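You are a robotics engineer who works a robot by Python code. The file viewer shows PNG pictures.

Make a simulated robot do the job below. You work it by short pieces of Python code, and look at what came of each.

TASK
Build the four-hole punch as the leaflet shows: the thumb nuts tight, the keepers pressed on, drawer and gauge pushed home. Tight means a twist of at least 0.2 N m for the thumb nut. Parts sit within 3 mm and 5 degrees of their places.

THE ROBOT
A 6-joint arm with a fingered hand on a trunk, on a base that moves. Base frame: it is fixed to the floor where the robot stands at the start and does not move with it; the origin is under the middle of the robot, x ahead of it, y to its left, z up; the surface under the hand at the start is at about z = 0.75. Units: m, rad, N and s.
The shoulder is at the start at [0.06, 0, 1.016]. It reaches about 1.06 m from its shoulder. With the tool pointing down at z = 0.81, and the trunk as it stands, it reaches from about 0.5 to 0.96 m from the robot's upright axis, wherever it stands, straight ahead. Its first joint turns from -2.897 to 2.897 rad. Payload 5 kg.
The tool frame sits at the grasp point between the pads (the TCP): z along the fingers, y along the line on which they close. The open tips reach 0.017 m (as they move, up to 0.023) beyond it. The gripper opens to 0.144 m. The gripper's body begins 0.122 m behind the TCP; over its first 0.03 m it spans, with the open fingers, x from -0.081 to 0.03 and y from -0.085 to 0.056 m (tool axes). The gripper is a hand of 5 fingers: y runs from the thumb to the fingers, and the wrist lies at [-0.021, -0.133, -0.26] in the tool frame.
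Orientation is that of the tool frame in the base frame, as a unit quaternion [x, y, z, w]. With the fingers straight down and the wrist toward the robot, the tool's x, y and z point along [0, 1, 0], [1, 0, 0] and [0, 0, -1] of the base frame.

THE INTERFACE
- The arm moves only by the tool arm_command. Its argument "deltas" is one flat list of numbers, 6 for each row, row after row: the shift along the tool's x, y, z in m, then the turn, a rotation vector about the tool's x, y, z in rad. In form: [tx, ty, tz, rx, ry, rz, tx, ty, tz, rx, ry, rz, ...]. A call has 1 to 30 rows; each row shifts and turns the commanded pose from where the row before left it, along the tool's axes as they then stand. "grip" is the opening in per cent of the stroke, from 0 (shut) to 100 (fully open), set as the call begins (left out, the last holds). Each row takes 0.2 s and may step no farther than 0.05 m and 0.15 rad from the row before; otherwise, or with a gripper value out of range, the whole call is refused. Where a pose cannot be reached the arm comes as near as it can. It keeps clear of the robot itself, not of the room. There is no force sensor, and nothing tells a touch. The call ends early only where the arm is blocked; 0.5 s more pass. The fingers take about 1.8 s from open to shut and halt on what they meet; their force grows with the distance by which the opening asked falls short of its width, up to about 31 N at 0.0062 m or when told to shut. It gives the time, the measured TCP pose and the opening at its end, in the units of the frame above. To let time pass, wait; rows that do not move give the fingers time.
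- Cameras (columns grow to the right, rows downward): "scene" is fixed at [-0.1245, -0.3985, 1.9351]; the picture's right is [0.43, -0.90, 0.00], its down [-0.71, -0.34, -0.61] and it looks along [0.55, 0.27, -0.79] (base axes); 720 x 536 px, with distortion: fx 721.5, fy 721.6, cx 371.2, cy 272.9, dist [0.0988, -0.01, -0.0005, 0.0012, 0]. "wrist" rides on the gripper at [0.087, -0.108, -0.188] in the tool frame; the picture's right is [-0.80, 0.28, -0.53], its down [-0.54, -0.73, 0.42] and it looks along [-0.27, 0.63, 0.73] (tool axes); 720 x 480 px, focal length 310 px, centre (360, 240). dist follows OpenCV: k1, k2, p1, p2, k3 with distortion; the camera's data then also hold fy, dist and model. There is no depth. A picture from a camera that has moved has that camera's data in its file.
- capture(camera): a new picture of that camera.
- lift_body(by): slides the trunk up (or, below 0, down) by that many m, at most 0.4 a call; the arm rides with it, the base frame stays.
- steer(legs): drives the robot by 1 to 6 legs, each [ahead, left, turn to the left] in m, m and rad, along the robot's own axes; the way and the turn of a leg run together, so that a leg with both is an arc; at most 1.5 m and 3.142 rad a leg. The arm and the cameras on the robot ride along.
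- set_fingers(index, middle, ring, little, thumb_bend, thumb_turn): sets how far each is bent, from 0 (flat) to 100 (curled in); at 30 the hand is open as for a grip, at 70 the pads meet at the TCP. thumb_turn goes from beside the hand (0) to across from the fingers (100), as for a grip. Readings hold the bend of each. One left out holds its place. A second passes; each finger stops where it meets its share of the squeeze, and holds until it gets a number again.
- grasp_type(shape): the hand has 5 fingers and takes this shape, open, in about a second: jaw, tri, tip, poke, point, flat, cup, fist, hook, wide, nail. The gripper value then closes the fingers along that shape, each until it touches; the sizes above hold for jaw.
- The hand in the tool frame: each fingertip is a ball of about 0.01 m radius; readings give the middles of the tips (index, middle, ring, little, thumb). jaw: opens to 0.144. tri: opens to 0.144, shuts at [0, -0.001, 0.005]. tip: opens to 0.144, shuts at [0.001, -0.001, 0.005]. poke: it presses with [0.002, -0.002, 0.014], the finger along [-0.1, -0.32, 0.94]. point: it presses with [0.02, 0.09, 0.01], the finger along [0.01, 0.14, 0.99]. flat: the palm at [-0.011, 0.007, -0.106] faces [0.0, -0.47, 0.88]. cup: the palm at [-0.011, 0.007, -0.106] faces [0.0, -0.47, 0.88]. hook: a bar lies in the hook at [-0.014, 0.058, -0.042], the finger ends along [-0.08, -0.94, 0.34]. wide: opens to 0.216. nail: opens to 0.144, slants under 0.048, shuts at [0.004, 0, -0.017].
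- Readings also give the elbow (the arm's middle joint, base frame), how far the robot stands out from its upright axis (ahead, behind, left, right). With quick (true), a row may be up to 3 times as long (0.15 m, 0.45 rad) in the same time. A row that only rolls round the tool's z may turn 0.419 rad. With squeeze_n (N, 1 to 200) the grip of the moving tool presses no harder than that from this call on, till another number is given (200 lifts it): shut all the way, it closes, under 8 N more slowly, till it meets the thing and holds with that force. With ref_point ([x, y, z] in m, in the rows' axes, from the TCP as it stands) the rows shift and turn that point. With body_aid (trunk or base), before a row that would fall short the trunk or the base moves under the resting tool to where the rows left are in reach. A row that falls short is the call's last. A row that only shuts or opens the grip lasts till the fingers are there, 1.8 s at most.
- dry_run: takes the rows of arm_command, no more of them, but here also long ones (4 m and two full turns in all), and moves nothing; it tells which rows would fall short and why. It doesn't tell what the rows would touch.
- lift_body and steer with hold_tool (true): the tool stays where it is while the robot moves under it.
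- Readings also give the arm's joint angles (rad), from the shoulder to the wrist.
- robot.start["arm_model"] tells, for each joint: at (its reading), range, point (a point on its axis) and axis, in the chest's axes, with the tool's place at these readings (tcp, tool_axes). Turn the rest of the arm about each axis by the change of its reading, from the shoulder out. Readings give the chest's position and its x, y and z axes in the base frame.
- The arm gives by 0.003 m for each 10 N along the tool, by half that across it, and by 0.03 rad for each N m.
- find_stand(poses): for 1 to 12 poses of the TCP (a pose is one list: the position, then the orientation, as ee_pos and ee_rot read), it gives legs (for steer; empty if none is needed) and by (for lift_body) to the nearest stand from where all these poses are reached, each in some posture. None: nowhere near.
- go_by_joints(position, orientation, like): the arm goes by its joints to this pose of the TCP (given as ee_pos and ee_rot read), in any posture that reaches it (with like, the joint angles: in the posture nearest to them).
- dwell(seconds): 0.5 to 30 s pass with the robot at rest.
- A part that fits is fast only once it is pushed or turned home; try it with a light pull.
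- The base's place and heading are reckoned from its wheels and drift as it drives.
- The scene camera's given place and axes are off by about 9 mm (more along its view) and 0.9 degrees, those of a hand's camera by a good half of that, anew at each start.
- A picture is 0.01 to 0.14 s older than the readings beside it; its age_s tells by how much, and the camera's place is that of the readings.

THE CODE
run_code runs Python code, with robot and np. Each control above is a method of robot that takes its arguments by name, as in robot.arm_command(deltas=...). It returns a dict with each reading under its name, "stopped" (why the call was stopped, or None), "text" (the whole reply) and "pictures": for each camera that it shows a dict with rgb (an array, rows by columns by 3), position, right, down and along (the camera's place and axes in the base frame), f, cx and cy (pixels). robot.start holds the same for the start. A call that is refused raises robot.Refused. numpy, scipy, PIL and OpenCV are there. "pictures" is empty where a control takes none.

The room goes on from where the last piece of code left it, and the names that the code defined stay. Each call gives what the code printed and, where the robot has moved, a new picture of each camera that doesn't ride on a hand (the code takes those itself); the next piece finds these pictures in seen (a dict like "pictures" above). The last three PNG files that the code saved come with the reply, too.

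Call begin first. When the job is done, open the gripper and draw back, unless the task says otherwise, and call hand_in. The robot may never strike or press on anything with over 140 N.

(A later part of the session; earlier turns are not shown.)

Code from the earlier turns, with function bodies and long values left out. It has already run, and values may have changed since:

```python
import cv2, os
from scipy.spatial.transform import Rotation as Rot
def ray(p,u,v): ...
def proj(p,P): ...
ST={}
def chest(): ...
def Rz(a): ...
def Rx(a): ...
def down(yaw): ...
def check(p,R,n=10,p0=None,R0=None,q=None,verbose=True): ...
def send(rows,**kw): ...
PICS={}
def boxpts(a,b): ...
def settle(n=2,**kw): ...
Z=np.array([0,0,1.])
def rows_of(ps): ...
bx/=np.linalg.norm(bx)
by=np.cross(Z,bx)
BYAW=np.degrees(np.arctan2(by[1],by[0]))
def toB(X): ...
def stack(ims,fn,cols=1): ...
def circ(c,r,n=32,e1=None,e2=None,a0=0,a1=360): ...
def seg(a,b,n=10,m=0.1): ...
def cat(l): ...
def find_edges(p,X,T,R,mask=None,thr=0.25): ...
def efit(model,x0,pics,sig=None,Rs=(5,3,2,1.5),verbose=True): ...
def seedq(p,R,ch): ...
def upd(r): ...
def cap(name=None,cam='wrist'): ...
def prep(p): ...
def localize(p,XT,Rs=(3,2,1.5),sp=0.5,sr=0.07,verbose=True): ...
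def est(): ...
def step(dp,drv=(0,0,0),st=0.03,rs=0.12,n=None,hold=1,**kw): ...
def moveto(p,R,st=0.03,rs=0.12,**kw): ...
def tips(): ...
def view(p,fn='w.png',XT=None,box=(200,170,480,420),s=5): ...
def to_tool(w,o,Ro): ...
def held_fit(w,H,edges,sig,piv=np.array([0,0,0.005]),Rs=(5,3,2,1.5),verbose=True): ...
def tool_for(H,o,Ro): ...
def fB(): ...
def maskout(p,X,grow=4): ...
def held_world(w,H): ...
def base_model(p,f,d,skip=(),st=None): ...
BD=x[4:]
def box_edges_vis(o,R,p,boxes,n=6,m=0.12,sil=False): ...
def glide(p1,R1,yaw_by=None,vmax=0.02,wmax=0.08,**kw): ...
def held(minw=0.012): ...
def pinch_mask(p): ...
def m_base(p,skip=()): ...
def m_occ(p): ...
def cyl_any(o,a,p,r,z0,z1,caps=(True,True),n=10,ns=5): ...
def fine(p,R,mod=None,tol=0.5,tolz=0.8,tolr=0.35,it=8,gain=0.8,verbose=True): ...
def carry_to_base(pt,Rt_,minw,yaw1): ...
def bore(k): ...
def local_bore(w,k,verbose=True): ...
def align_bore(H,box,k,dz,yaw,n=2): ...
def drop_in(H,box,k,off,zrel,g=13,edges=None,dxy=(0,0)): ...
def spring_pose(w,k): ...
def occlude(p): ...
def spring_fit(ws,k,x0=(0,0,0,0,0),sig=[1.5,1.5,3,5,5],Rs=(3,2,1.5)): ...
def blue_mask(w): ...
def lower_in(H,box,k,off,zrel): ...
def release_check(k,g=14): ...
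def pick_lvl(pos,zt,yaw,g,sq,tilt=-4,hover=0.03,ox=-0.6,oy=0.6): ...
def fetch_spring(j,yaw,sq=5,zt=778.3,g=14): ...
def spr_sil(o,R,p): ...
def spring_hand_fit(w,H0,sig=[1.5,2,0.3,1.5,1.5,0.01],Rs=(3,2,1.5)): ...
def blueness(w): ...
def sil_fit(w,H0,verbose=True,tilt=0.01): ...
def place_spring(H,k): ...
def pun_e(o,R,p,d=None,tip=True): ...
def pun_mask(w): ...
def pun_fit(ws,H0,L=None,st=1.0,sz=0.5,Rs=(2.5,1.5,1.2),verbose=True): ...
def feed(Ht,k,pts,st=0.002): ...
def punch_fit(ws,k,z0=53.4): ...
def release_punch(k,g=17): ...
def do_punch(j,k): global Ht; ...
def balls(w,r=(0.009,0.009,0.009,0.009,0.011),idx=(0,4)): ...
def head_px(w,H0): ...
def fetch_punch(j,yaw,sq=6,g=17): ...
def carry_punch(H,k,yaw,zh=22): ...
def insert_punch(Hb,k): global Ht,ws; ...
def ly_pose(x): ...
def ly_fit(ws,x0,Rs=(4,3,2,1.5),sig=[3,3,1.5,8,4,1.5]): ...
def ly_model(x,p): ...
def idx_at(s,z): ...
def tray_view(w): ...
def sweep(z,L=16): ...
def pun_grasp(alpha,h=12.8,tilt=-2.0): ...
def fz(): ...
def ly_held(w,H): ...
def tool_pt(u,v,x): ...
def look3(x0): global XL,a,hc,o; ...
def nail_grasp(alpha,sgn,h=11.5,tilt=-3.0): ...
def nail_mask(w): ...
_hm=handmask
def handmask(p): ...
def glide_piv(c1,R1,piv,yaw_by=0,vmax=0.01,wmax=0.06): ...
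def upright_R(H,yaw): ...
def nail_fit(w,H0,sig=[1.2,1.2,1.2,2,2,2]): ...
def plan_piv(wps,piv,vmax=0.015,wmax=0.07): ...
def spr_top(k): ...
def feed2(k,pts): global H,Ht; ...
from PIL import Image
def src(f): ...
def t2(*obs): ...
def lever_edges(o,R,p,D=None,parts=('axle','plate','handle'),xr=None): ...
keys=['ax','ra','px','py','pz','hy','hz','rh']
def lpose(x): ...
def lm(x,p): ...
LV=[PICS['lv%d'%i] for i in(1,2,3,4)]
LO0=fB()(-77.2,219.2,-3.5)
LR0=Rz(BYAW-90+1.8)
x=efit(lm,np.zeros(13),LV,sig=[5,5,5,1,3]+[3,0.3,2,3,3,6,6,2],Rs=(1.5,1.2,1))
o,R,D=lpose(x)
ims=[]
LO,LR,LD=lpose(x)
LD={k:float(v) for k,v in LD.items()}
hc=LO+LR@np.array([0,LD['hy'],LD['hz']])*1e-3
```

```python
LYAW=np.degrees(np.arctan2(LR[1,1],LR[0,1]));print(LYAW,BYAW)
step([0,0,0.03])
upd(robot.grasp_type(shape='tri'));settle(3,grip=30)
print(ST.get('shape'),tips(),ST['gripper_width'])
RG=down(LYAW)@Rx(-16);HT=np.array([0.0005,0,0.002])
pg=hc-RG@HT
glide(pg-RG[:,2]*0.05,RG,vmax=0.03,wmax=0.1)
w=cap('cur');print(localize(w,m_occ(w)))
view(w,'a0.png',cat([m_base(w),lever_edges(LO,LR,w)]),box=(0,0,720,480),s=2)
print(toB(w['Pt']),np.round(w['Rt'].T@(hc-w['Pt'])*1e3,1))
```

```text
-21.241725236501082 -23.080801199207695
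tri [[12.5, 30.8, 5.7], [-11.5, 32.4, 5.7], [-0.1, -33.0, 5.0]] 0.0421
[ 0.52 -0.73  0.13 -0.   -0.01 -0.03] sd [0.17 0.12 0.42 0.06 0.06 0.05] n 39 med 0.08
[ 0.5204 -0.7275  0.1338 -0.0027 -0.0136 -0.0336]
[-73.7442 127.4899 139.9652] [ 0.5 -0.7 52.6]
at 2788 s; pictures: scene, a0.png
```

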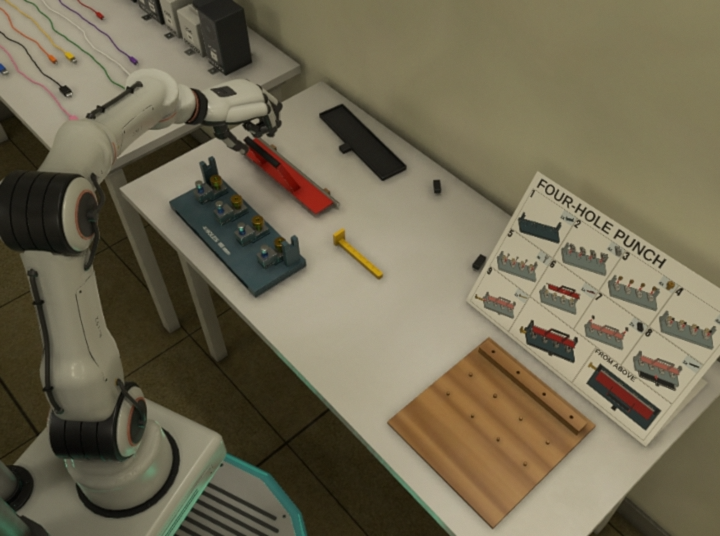

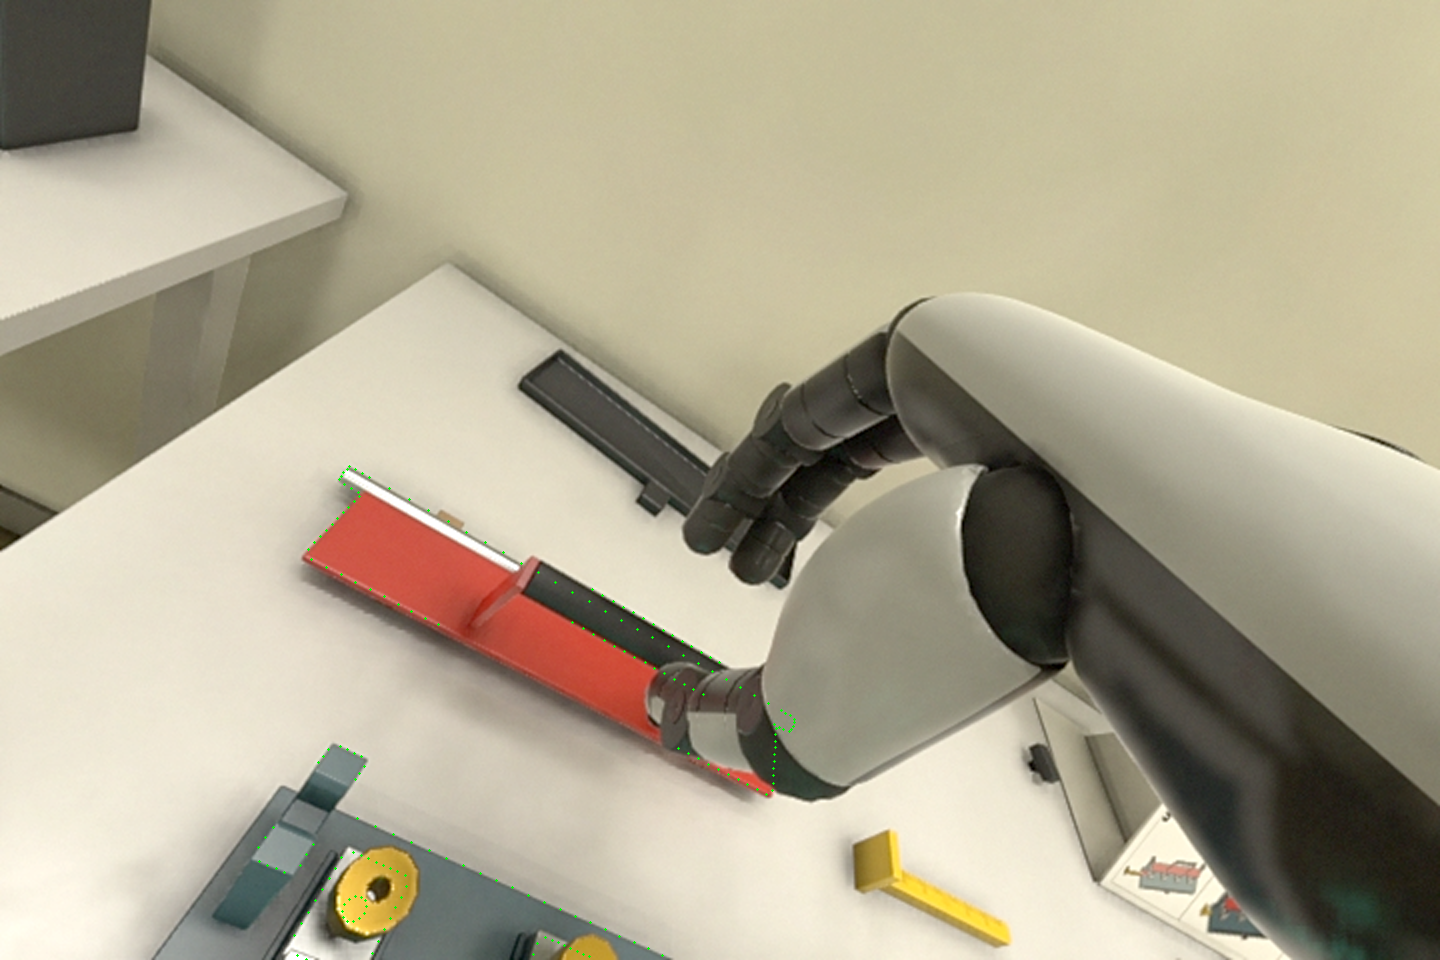

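```python
PICS['lv5']=w
def arm_frame(o,R,D,A):
    a=np.radians(A['ang']);Ra=R@Rot.from_rotvec([a,0,0]).as_matrix()
    return o+R@np.array([0,D['hy']+A['dy'],D['hz']])*1e-3,Ra
AD=dict(ang=23.,dy=0.,xi=60.,xo=64.,hw=8.,top=2.)
def arm_edges(o,R,p,A=None,D=None,sides=(-1,1)):
    A=A or AD;D=D or LD;oa,Ra=arm_frame(o,R,D,A);L=[]
    for s in sides:
        lo,hi=sorted((s*A['xi'],s*A['xo']))
        for a,b in box_edges_vis(oa,Ra,p,[([lo,-A['hw'],-92],[hi,A['hw'],A['top']],[(2,0)])],sil=True):
            L.append(seg(oa+Ra@a*1e-3,oa+Ra@b*1e-3,10 if abs(a[2]-b[2])>20 else 3,0.15))
    return cat(L)
ak=list(AD)
def am(x,p): return arm_edges(LO,LR,p,{k:AD[k]+v for k,v in zip(ak,x)})
PP=LV+[w]
x=efit(am,np.zeros(6),PP,sig=[3,3,2,2,1,4],Rs=(4,3,2,1.5));AD={k:float(AD[k]+v) for k,v in zip(ak,x)};print(AD)
ims=[]
for p,b in ((LV[2],(195,330,295,430)),(LV[0],(110,190,210,290)),(w,(200,250,300,350)),(LV[3],(160,180,260,280))):
    view(p,'x.png',cat([arm_edges(LO,LR,p),lever_edges(LO,LR,p)]),box=b,s=5);ims.append(np.array(Image.open('x.png').convert('RGB')))
stack(ims,'a1.png',2)
def m_lv(p): return cat([m_occ(p),lever_edges(LO,LR,p,parts=('plate','handle')),arm_edges(LO,LR,p,sides=(-1,))])
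moveto(pg,RG,st=0.012)
fine(pg,RG,m_lv)
w=PICS['cur'];view(w,'a0.png',m_lv(w),box=(100,150,500,450),s=3)
print(np.round(w['Rt'].T@(hc-w['Pt'])*1e3,1))
```

```text
[-0.62  0.04 -2.04 -1.81 -0.69  0.49] sd [0.13 0.08 0.11 0.09 0.06 0.24] n 172 med 0.43
{'ang': 22.38356727051621, 'dy': 0.03660139910057858, 'xi': 57.96392346033459, 'xo': 62.18747311326028, 'hw': 7.312338270065813, 'top': 2.486023112238718}
fine 2 err [-0.1  -0.11  0.18] [-0.01  0.07 -0.12] vis-est [0.6 0.2 0.2] t 2790.9
[ 0.6 -0.   2.2]
at 2791 s; pictures: scene, x.png, a1.png, a0.png
```

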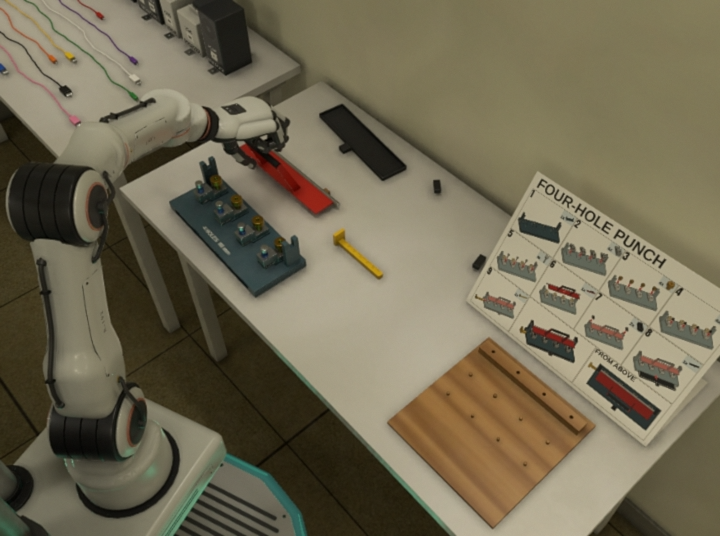

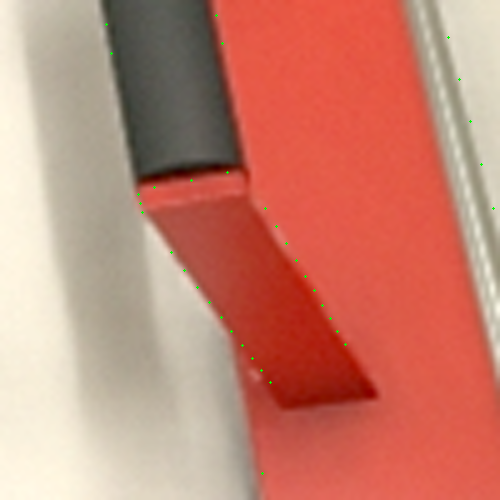

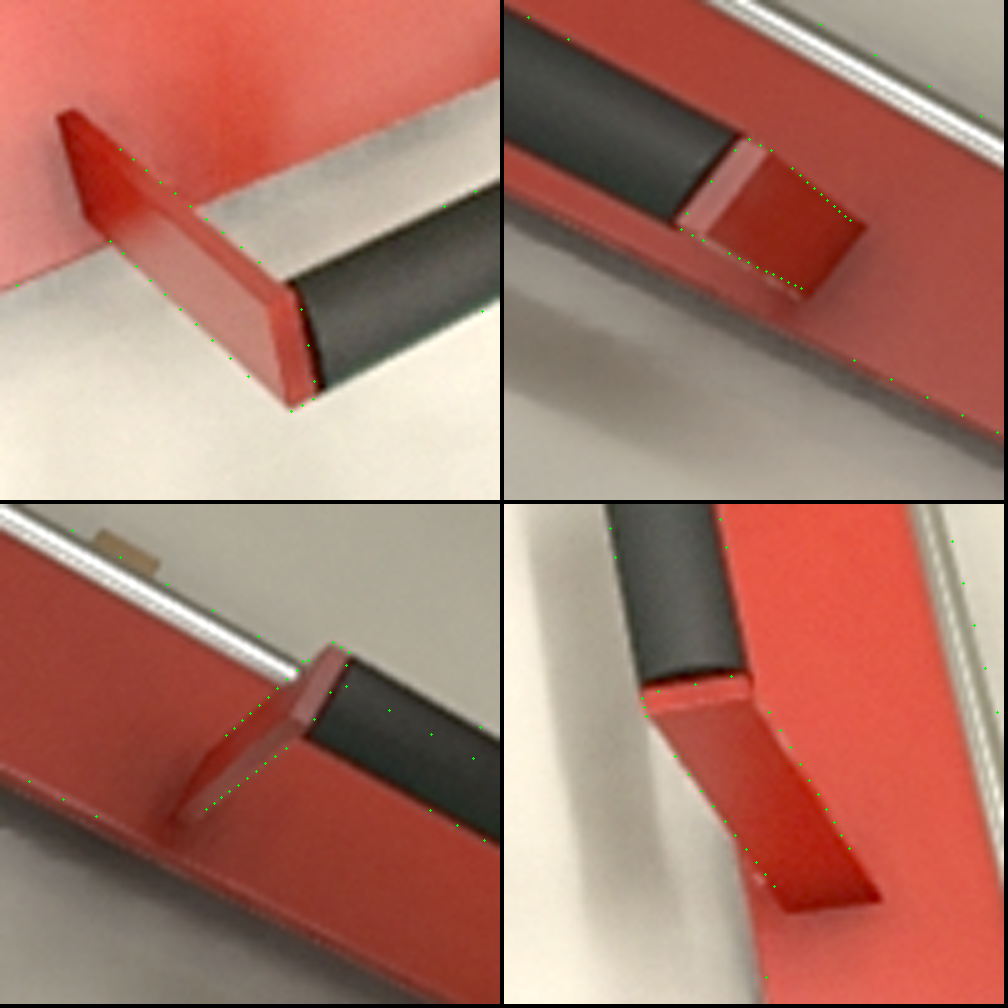

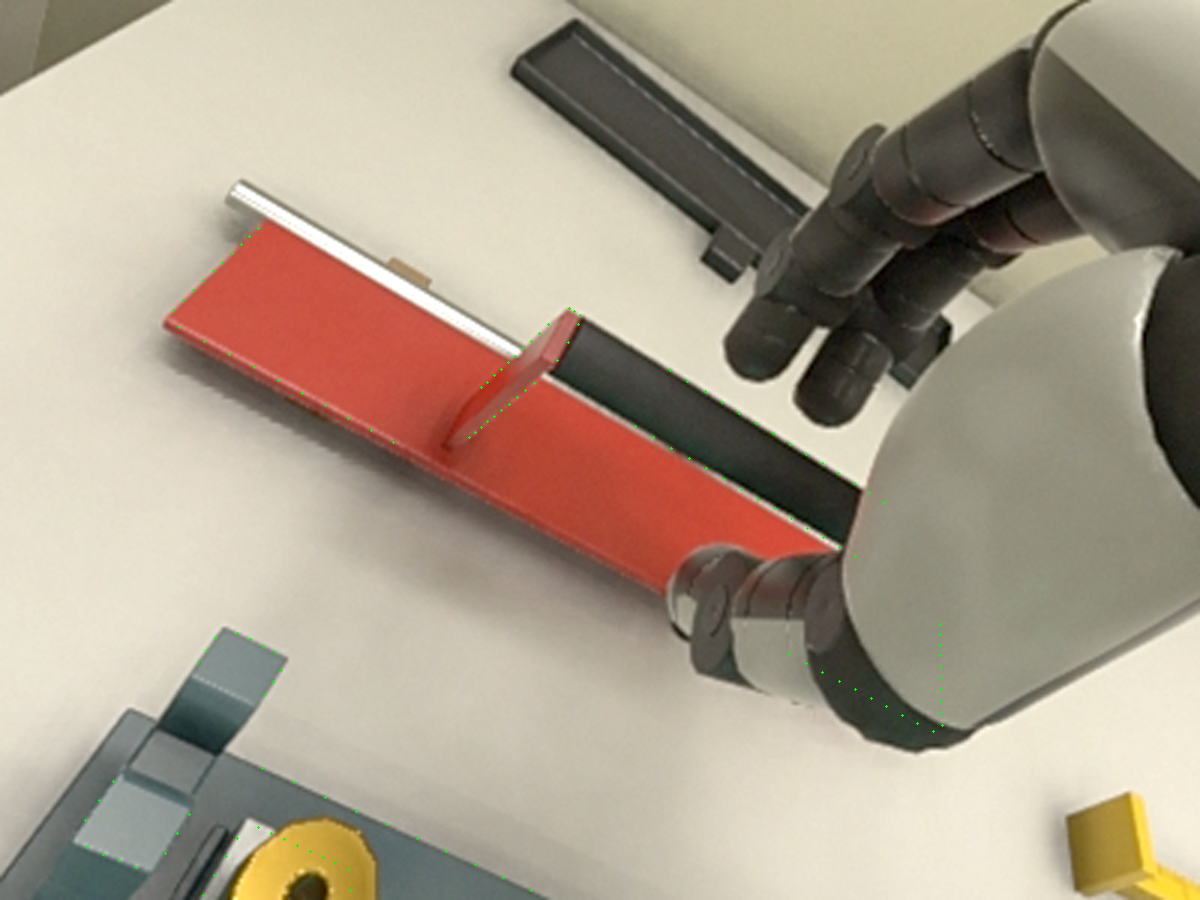

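```python
H0=to_tool(w,LO,LR);PICS['lg0']=w
settle(1,grip=16);settle(6,grip=0,squeeze_n=7);print(ST['gripper_width'],tips())
w1=cap('lg1')
settle(4,grip=0,squeeze_n=20);print(ST['gripper_width'],tips())
w=cap('lg2')
def lev_held(o,R,p):
    f=lambda x,y,z:o+R@np.array([x,y,z])*1e-3;D=LD;a=R[:,0]
    c=R.T@(p['position']-o)*1e3
    zf=-1.5 if c[1]<D['py'] else 1.9
    L=[seg(f(-D['px'],D['py'],zf),f(D['px'],D['py'],zf),36,0.02),seg(f(-D['px'],D['py'],1.9),f(-D['px'],-6,1.9),12,0.08)]
    L+=cyl_any(f(0,D['hy'],D['hz']),a,p,D['rh'],-56,4,caps=(False,False),ns=10)
    L.append(arm_edges(o,R,p,sides=(-1,)))
    return cat(L)
w0=PICS['lg0']
H0f,E=held_fit(w0,H0,lev_held,[2,2,2,3,3,3],Rs=(2,1.5))
H,E=held_fit(w,H0,lev_held,[2,2,2,3,3,3],Rs=(4,3,2,1.5))
view(w,'a0.png',E,box=(100,150,500,450),s=3)
```

```text
0.0128 [[12.0, 14.6, 5.7], [-12.5, 15.4, 4.9], [-0.8, -16.4, 3.8]]
0.0115 [[12.0, 14.6, 5.7], [-12.8, 14.8, 5.1], [0.4, -15.1, 5.0]]
[ 0.04  0.24  0.34  0.47  0.02 -0.03] sd [0.19 0.52 0.95 0.14 0.16 0.11] n 79 med 0.10
[-0.34  1.13  0.12  0.74  0.1  -0.01] sd [0.2  0.54 1.02 0.13 0.17 0.08] n 83 med 0.08
at 2795 s; pictures: scene, a0.png
```

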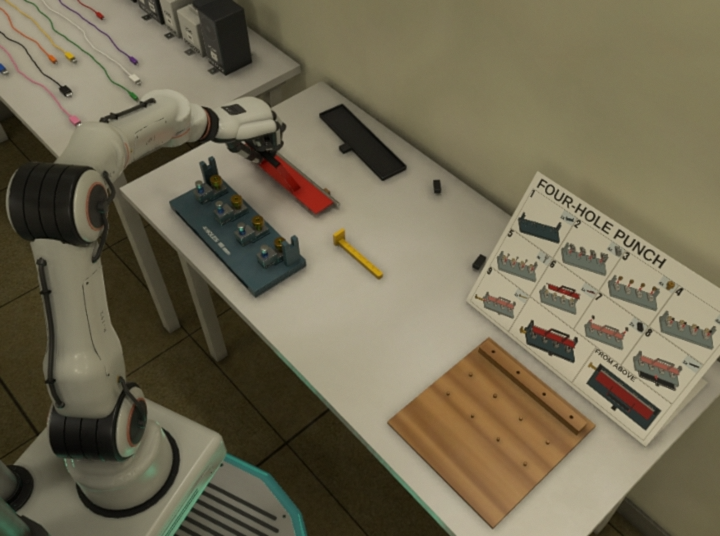

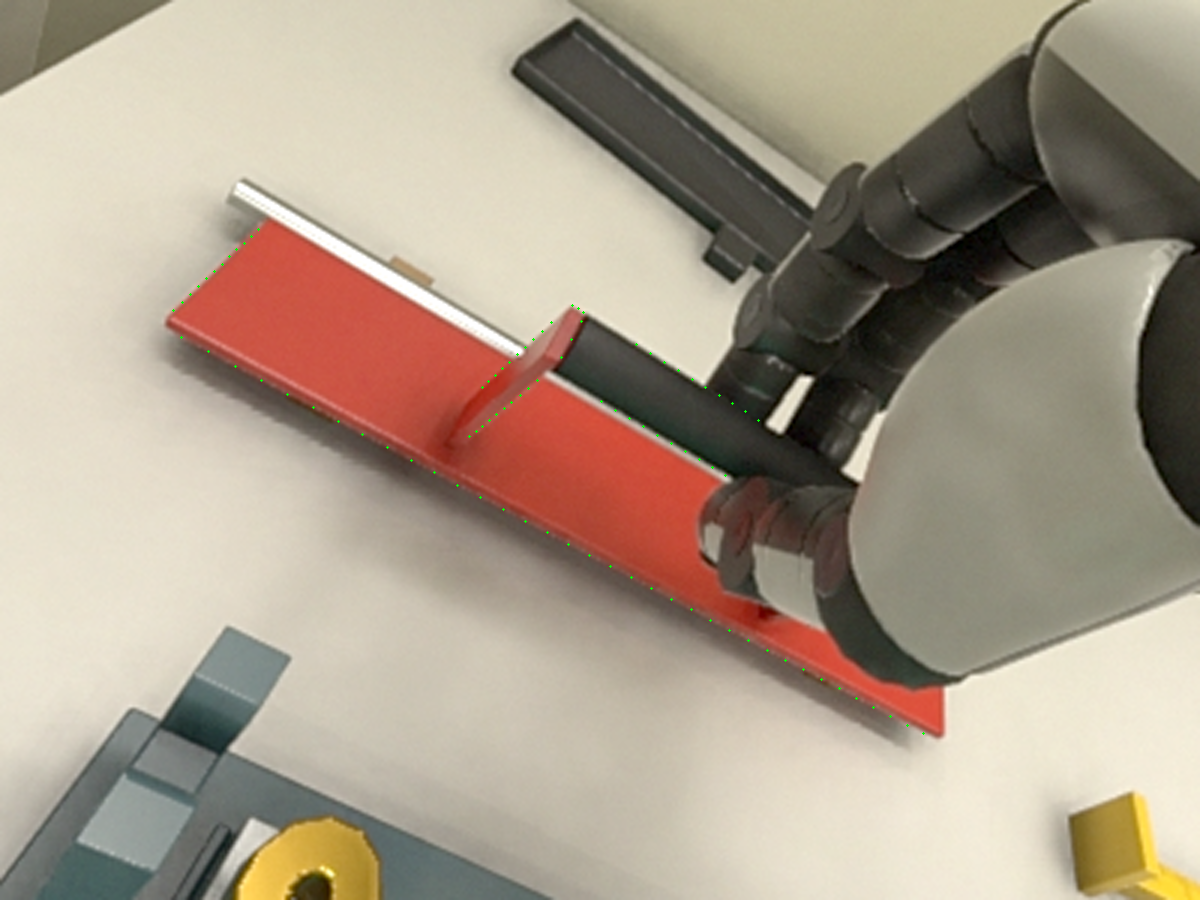

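```python
def lev_held(o,R,p):
    f=lambda x,y,z:o+R@np.array([x,y,z])*1e-3;D=LD;a=R[:,0]
    c=R.T@(p['position']-o)*1e3
    zf=-1.0 if c[1]<D['py'] else 1.9
    L=[seg(f(-D['px'],D['py'],zf),f(D['px'],D['py'],zf),36,0.02),seg(f(-D['px'],D['py'],1.9),f(-D['px'],-6,1.9),12,0.08),seg(f(D['px'],D['py'],1.9),f(D['px'],-30,1.9),8,0.1)]
    L+=cyl_any(f(0,D['hy'],D['hz']),a,p,D['rh'],-56,-12,caps=(False,False),ns=10)
    L.append(arm_edges(o,R,p,sides=(-1,)))
    return cat(L)
def lmask(w):
    w['mask']=pinch_mask(w);return w
x=localize(w,m_occ(w));Ht=to_tool(w,LO,LR)
m0=w['mask'];lmask(w)
H,E=held_fit(w,Ht,lev_held,[2,2,2,3,3,3],Rs=(3,2,1.5));w['mask']=m0
HREF=H;print(np.round(Ht[0]*1e3,1),np.round(H[0]*1e3,1))
def rotx(deg,ax=None): return Rot.from_rotvec(np.radians(deg)*(bx if ax is None else ax)).as_matrix()
p0,R0=est();piv=Ht[0];c0=p0+R0@piv
glide_piv(c0+[0,0,0.002],rotx(-26,LR[:,0])@R0,piv)
print(ST['gripper_width'],tips())
w=lmask(cap('cur'));H,E=held_fit(w,H,lev_held,[2,2,2,3,3,3],Rs=(6,4,3,2,1.5))
step([0,0,0.015],st=0.004,hold=3)
w=lmask(cap('cur'));H,E=held_fit(w,H,lev_held,[2,2,2,3,3,3],Rs=(6,4,3,2,1.5))
print(ST['gripper_width'],tips())
view(w,'a0.png',E,box=(100,150,500,450),s=3)
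```

```text
[ 0.93 -0.7   0.11 -0.02 -0.03  0.  ] sd [0.14 0.11 0.37 0.06 0.06 0.05] n 37 med 0.12
[0.11 0.21 0.62 0.1  0.01 0.76] sd [0.19 0.52 0.96 0.14 0.16 0.09] n 88 med 0.24
[  0.7  49.4 114.1] [  0.2  49.4 114.8]
n 12 err 0.0000 dq 0.15 minq5 0.74
0.0109 [[13.1, 15.1, 6.2], [-12.8, 14.8, 5.1], [0.4, -15.1, 5.0]]
[ 0.15 -2.57 -3.02 -0.37 -0.51  0.12] sd [0.21 0.6  1.18 0.14 0.19 0.1 ] n 87 med 0.29
[ 0.23 -0.5  -0.73  0.38 -0.21 -0.23] sd [0.19 0.54 1.09 0.13 0.17 0.09] n 87 med 0.25
0.0109 [[13.1, 15.1, 6.2], [-12.8, 14.8, 5.1], [0.4, -15.1, 5.0]]
at 2799 s; pictures: scene, a0.png
```

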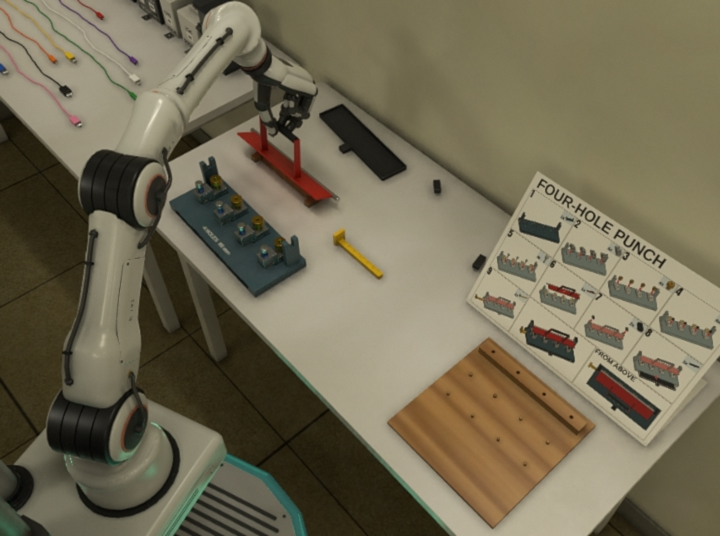

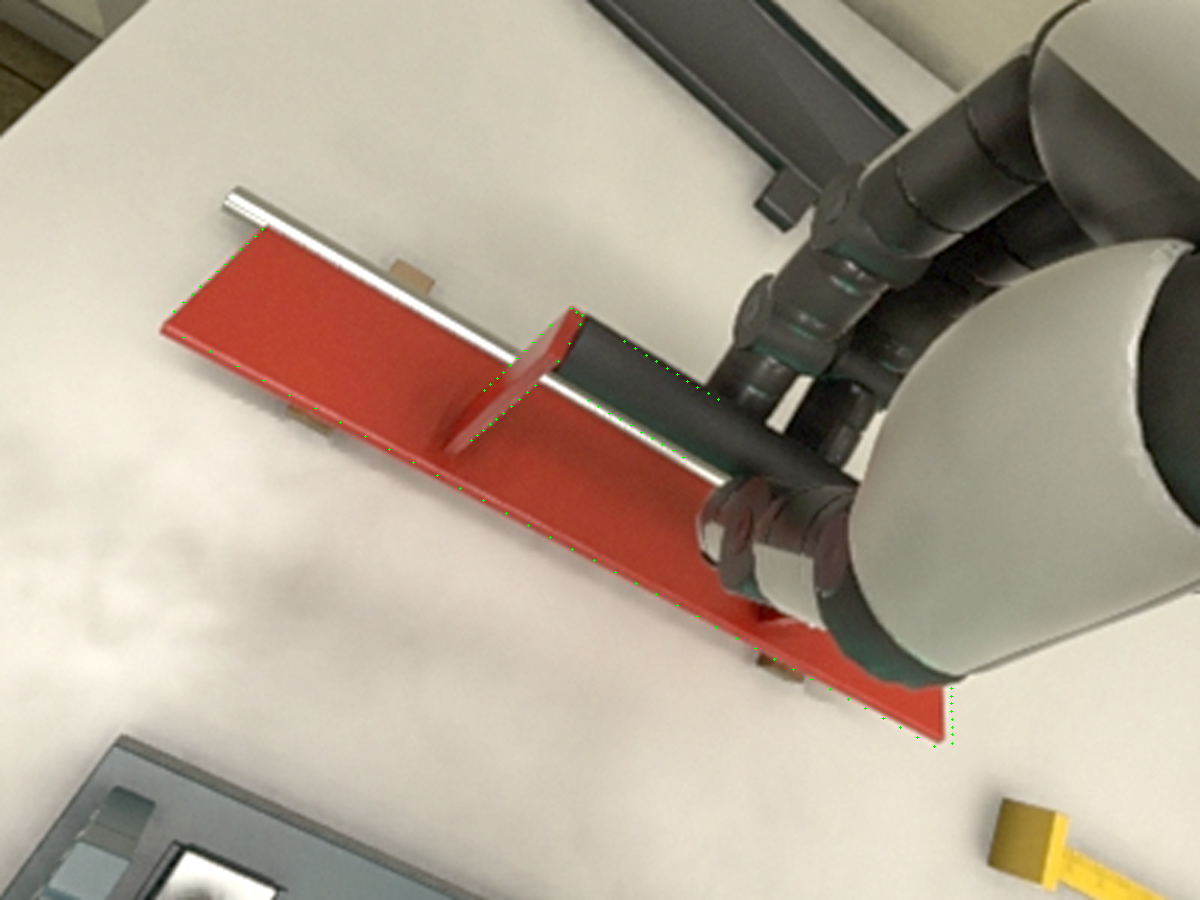

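```python
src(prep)
def redpic(w,mask=None):
    q=dict(w);a=w['rgb'].astype(np.float32);r=(a[...,0]-0.5*(a[...,1]+a[...,2]))/18
    r=cv2.GaussianBlur(np.clip(r,0,4.0),(0,0),0.6);q['f4']=np.dstack([r,r*0,r*0,r*0]).astype(np.float32);q['mask']=pinch_mask(w) if mask is None else mask;return q
def lev_red(o,R,p):
    f=lambda x,y,z:o+R@np.array([x,y,z])*1e-3;D=LD;a=R[:,0]
    L=[seg(f(-D['px'],D['py'],-1),f(D['px'],D['py'],-1),40,0.01),seg(f(-D['px'],D['py'],1),f(-D['px'],-6,1),16,0.06),seg(f(D['px'],D['py'],1.9),f(D['px'],-36,1.9),10,0.12),
       seg(f(-142,-4.8,1.9),f(-20,-4.8,1.9),14,0.02)]
    oa,Ra=arm_frame(o,R,D,AD);g=lambda x,y,z:oa+Ra@np.array([x,y,z])*1e-3
    L+=[seg(g(-AD['xo'],AD['hw'],-14),g(-AD['xo'],AD['hw'],2),6,0.1),seg(g(-AD['xi'],-5,5),g(-AD['xi'],5,5),4,0.1)]
    return cat(L)
wr=redpic(PICS['lg2']);X,T=lev_red(LO,LR,wr);e,n,wt=find_edges(wr,X,T,2.5)
uv=proj(wr,X);d=((e-uv)*n).sum(1);print(np.round(d,1),np.round(wt,1))
ok=wt>0.5
X2=[]
for Xi,ei in zip(X,e):
    o_,d_=ray(wr,*ei);X2.append(o_+d_*np.linalg.norm(Xi-o_))
X2=np.array(X2);LT=(((X2-LO)@LR)[ok],(T@LR)[ok])
def lev_t(o,R,p): return o+LT[0]@R.T,LT[1]@R.T
def lev_fit(w,H,Rs=(6,4,2.5,1.5),verbose=True):
    q=redpic(w);o0,R0=H
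    # prior about the grip: small shifts, larger turns
    return held_fit(q,H,lev_t,[1,1,1,4,3,2],Rs=Rs,verbose=verbose)
H,E=lev_fit(w,Ht)
view(w,'a0.png',E,box=(100,150,500,450),s=3);view(wr,'a1.png',lev_t(LO,LR,wr),box=(100,150,500,450),s=3)
```

```text
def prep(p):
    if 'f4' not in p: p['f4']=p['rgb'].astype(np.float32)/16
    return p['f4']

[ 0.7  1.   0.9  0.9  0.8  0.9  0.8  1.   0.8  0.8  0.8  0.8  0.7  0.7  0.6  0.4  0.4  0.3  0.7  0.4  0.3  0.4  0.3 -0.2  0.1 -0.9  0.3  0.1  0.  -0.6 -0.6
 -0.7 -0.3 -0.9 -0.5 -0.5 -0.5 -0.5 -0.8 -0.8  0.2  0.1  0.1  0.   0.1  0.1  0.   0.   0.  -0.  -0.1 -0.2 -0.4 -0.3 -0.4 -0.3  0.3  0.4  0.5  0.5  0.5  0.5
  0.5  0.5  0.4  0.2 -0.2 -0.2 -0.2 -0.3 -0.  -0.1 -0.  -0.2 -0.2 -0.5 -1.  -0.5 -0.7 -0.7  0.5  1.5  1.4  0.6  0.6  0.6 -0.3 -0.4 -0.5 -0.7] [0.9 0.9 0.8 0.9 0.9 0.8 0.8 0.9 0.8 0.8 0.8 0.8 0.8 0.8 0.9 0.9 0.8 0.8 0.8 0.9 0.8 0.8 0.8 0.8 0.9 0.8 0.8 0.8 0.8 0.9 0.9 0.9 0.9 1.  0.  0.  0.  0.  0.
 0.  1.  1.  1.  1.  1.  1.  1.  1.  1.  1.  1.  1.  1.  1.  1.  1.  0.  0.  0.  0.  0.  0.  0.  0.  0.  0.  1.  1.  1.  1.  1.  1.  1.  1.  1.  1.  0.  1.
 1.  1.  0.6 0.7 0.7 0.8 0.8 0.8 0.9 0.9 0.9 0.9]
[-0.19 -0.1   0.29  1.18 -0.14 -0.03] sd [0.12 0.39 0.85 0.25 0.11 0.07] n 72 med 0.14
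at 2799 s; pictures: a0.png, a1.png
```

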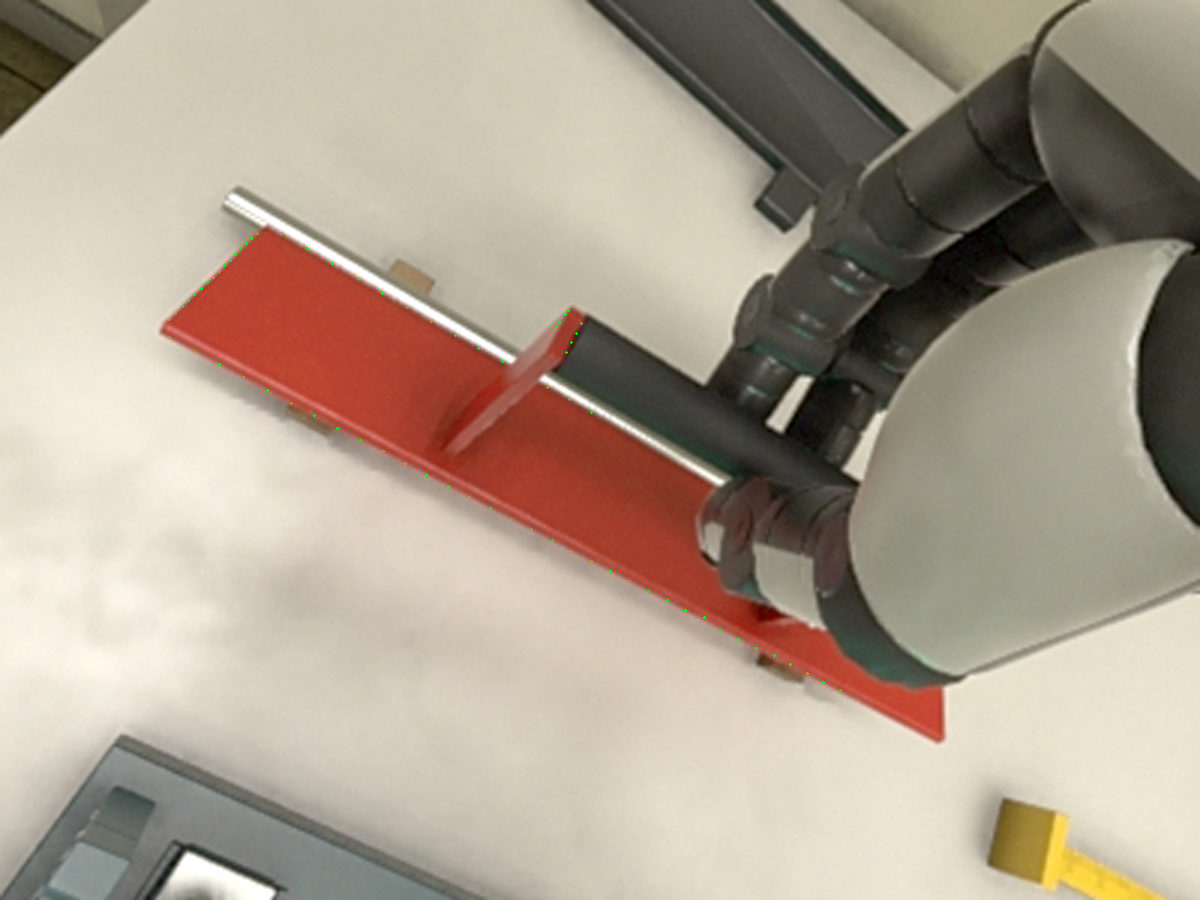

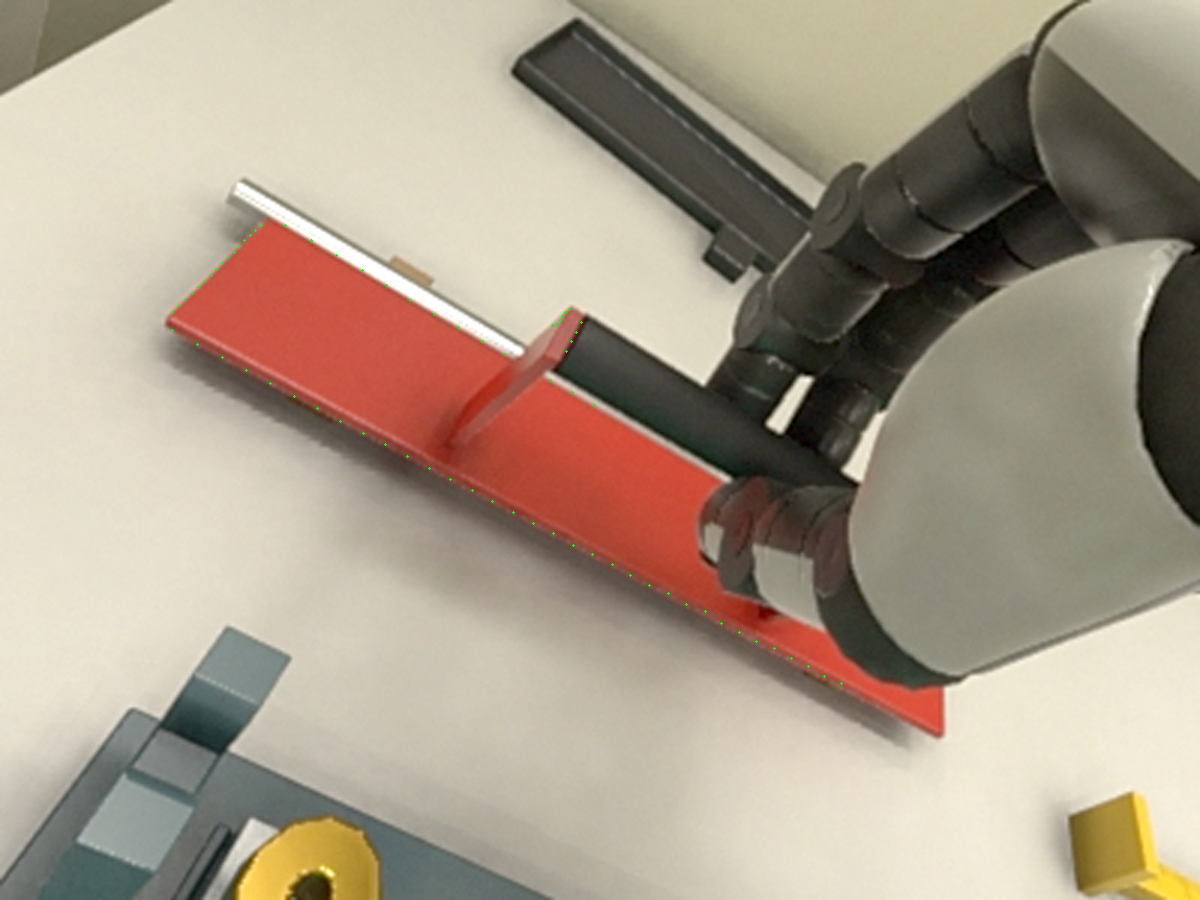

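```python
RB=np.c_[bx,by,Z]
def lpos(z,ang=-27,x=0,y=45.0): return fB()(x,y,z),RB@Rot.from_rotvec([np.radians(ang),0,0]).as_matrix()
o,R=held_world(w,H);print(np.round(toB(o),1),np.round(np.degrees(Rot.from_matrix(RB.T@R).as_rotvec()),1))
p0,R0=est();c0=p0+R0@H[0]
o1,R1=lpos(97);pt,Rt_=tool_for(H,o1,R1)
ps,info,qs=plan_piv([(np.r_[c0[:2],o1[2]],R0),(o1,Rt_)],H[0],vmax=0.012,wmax=0.04);print(info)
assert 'err 0.000' in info
send(rows_of(ps)+[np.zeros(6)]*4)
w=cap('cur');H,E=lev_fit(w,H);print(ST['gripper_width'])
LBOX=np.vstack([boxpts([-160,-58,-6],[160,6,6])*1e-3])
def loc_lev(w,H):
    m0=w['mask'];o,R=held_world(w,H)
    maskout(w,o+(boxpts([-146,-57,-3],[146,6,5])*1e-3)@R.T,2);maskout(w,o+(boxpts([-159,-5,-5],[159,5,5])*1e-3)@R.T,1);maskout(w,o+(boxpts([-63,-86,87],[63,-70,103])*1e-3)@R.T,2)
    x=localize(w,m_occ(w),verbose=True);w['mask']=m0;return x
loc_lev(w,H);o,R=held_world(w,H);print(np.round(toB(o),1),np.round(np.degrees(Rot.from_matrix(RB.T@R).as_rotvec()),1))
view(w,'a0.png',cat([m_base(w),lever_edges(o,R,w)]),box=(100,130,560,480),s=3)
```

```text
[-77.4 216.9  10.4] [-27.   -0.3   2.1]
n 38 err 0.0000 dq 0.05 minq5 1.28
[-0.25 -1.44  0.27  0.05  0.3  -2.12] sd [0.13 0.39 0.82 0.24 0.12 0.06] n 73 med 0.13
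0.0096
[ 0.88 -0.25 -0.56 -0.05 -0.14 -0.03] sd [0.23 0.23 0.23 0.05 0.06 0.03] n 124 med 0.16
[-1.6 42.3 97.2] [-27.3  -0.1   2. ]
at 2808 s; pictures: scene, a0.png
```

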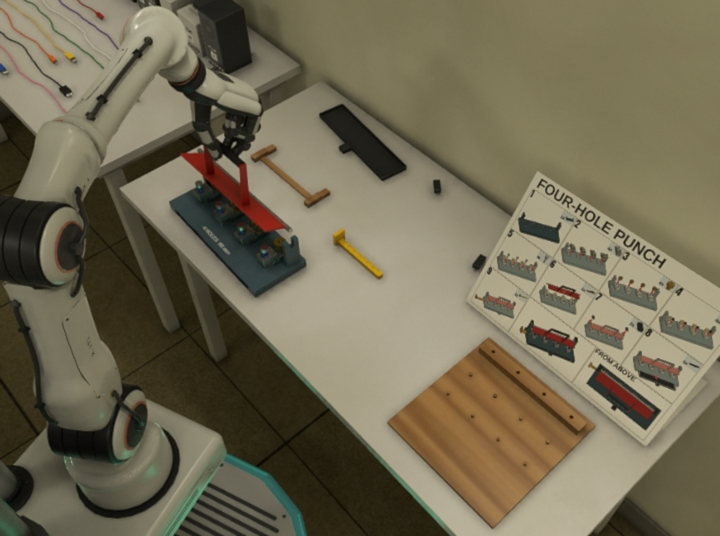

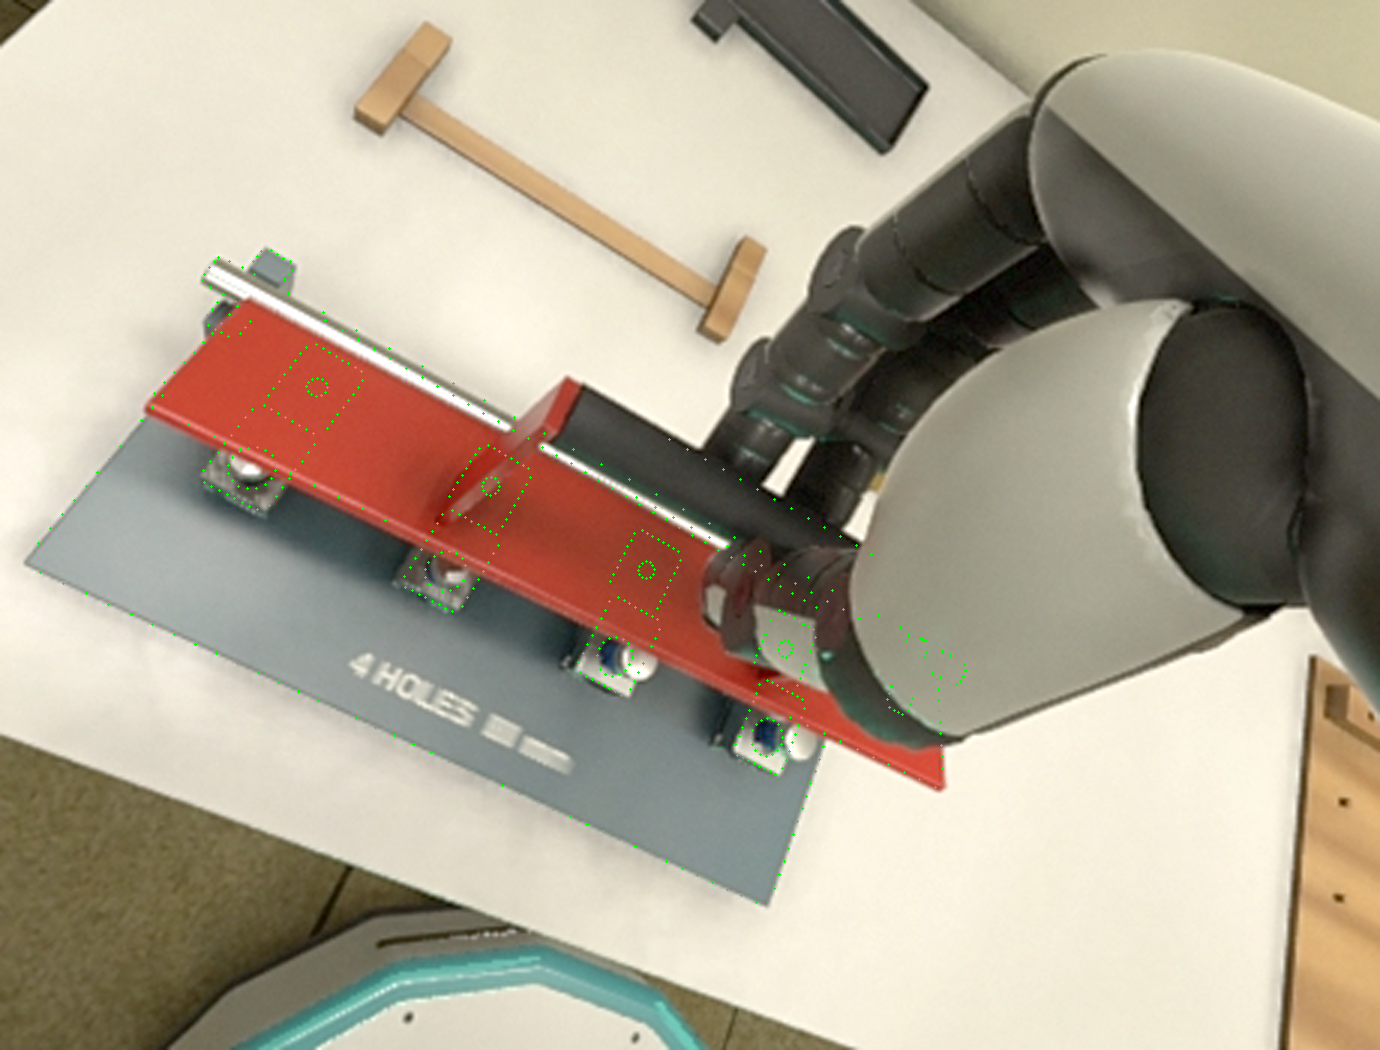

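```python
print(tips(),ST['gripper_width'])
ims=[]
for p in (PICS['lg2'],w):
    view(p,'x.png',None,box=(300,230,420,350),s=6);ims.append(np.array(Image.open('x.png').convert('RGB')))
def lstate(show=True):
    global H,w
    w=cap('cur');H,E=lev_fit(w,H,verbose=show)
    m0=w['mask'];o,R=held_world(w,H)
    maskout(w,o+(boxpts([-146,-57,-3],[146,6,5])*1e-3)@R.T,2);maskout(w,o+(boxpts([-159,-5,-5],[159,5,5])*1e-3)@R.T,1);maskout(w,o+(boxpts([-63,-86,87],[63,-70,103])*1e-3)@R.T,2)
    localize(w,m_occ(w),verbose=False);w['mask']=m0;o,R=held_world(w,H)
    print('o',np.round(toB(o),1),'rot',np.round(np.degrees(Rot.from_matrix(RB.T@R).as_rotvec()),1),'endL',np.round(toB(o-R[:,0]*0.152),1),'endR',np.round(toB(o+R[:,0]*0.152),1),'w',ST['gripper_width'])
    return o,R
def lservo(ot,Rt_,it=4,gain=0.8,tol=0.5):
    for i in range(it+1):
        o,R=lstate(False)
        e=[np.linalg.norm(((ot+s*0.152*Rt_[:,0])-(o+s*0.152*R[:,0]))*[1,1,0.6])*1e3 for s in(-1,1)]
        if max(e)<tol or i==it: break
        dr=Rot.from_matrix(Rt_@R.T).as_rotvec();dr-=bx*(dr@bx)*0.7;dp=ot-o;g=1 if max(e)>3 else gain
        step(g*(dp+np.cross(dr,w['Pt']-o)),g*dr,st=0.005,rs=0.015,hold=2)
    return o,R
o,R=lservo(*lpos(84))
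print(tips())
view(w,'x.png',None,box=(300,230,420,350),s=6);ims.append(np.array(Image.open('x.png').convert('RGB')))
stack(ims,'a1.png',3)
view(w,'a0.png',cat([m_base(w),lever_edges(o,R,w)]),box=(100,130,560,480),s=3)
```

```text
[[12.9, 13.6, 6.0], [-13.2, 15.0, 5.8], [-1.2, -16.2, 3.6]] 0.0096
o [-1.6 42.4 97. ] rot [-27.1  -0.    2. ] endL [-153.5   37.2   98.2] endR [150.3  47.6  95.7] w 0.0096
o [-1.5 46.4 84.1] rot [-26.5   0.2  -0. ] endL [-153.5   46.7   84.7] endR [150.5  46.2  83.5] w 0.0097
o [ 0.7 44.3 83.5] rot [-27.   -0.2  -0.2] endL [-151.3   44.6   83. ] endR [152.7  44.   84.1] w 0.0097
o [ 0.6 45.4 83.8] rot [-26.8   0.1  -1. ] endL [-151.4   48.    83.5] endR [152.5  42.9  84. ] w 0.0096
o [ 0.9 44.5 84.2] rot [-26.6  -0.3  -0.2] endL [-151.1   44.8   83.2] endR [152.9  44.2  85.1] w 0.0096
[[12.9, 13.6, 6.0], [-11.2, 14.7, 5.3], [0.5, -16.1, 4.5]]
at 2812 s; pictures: scene, x.png, a0.png
```

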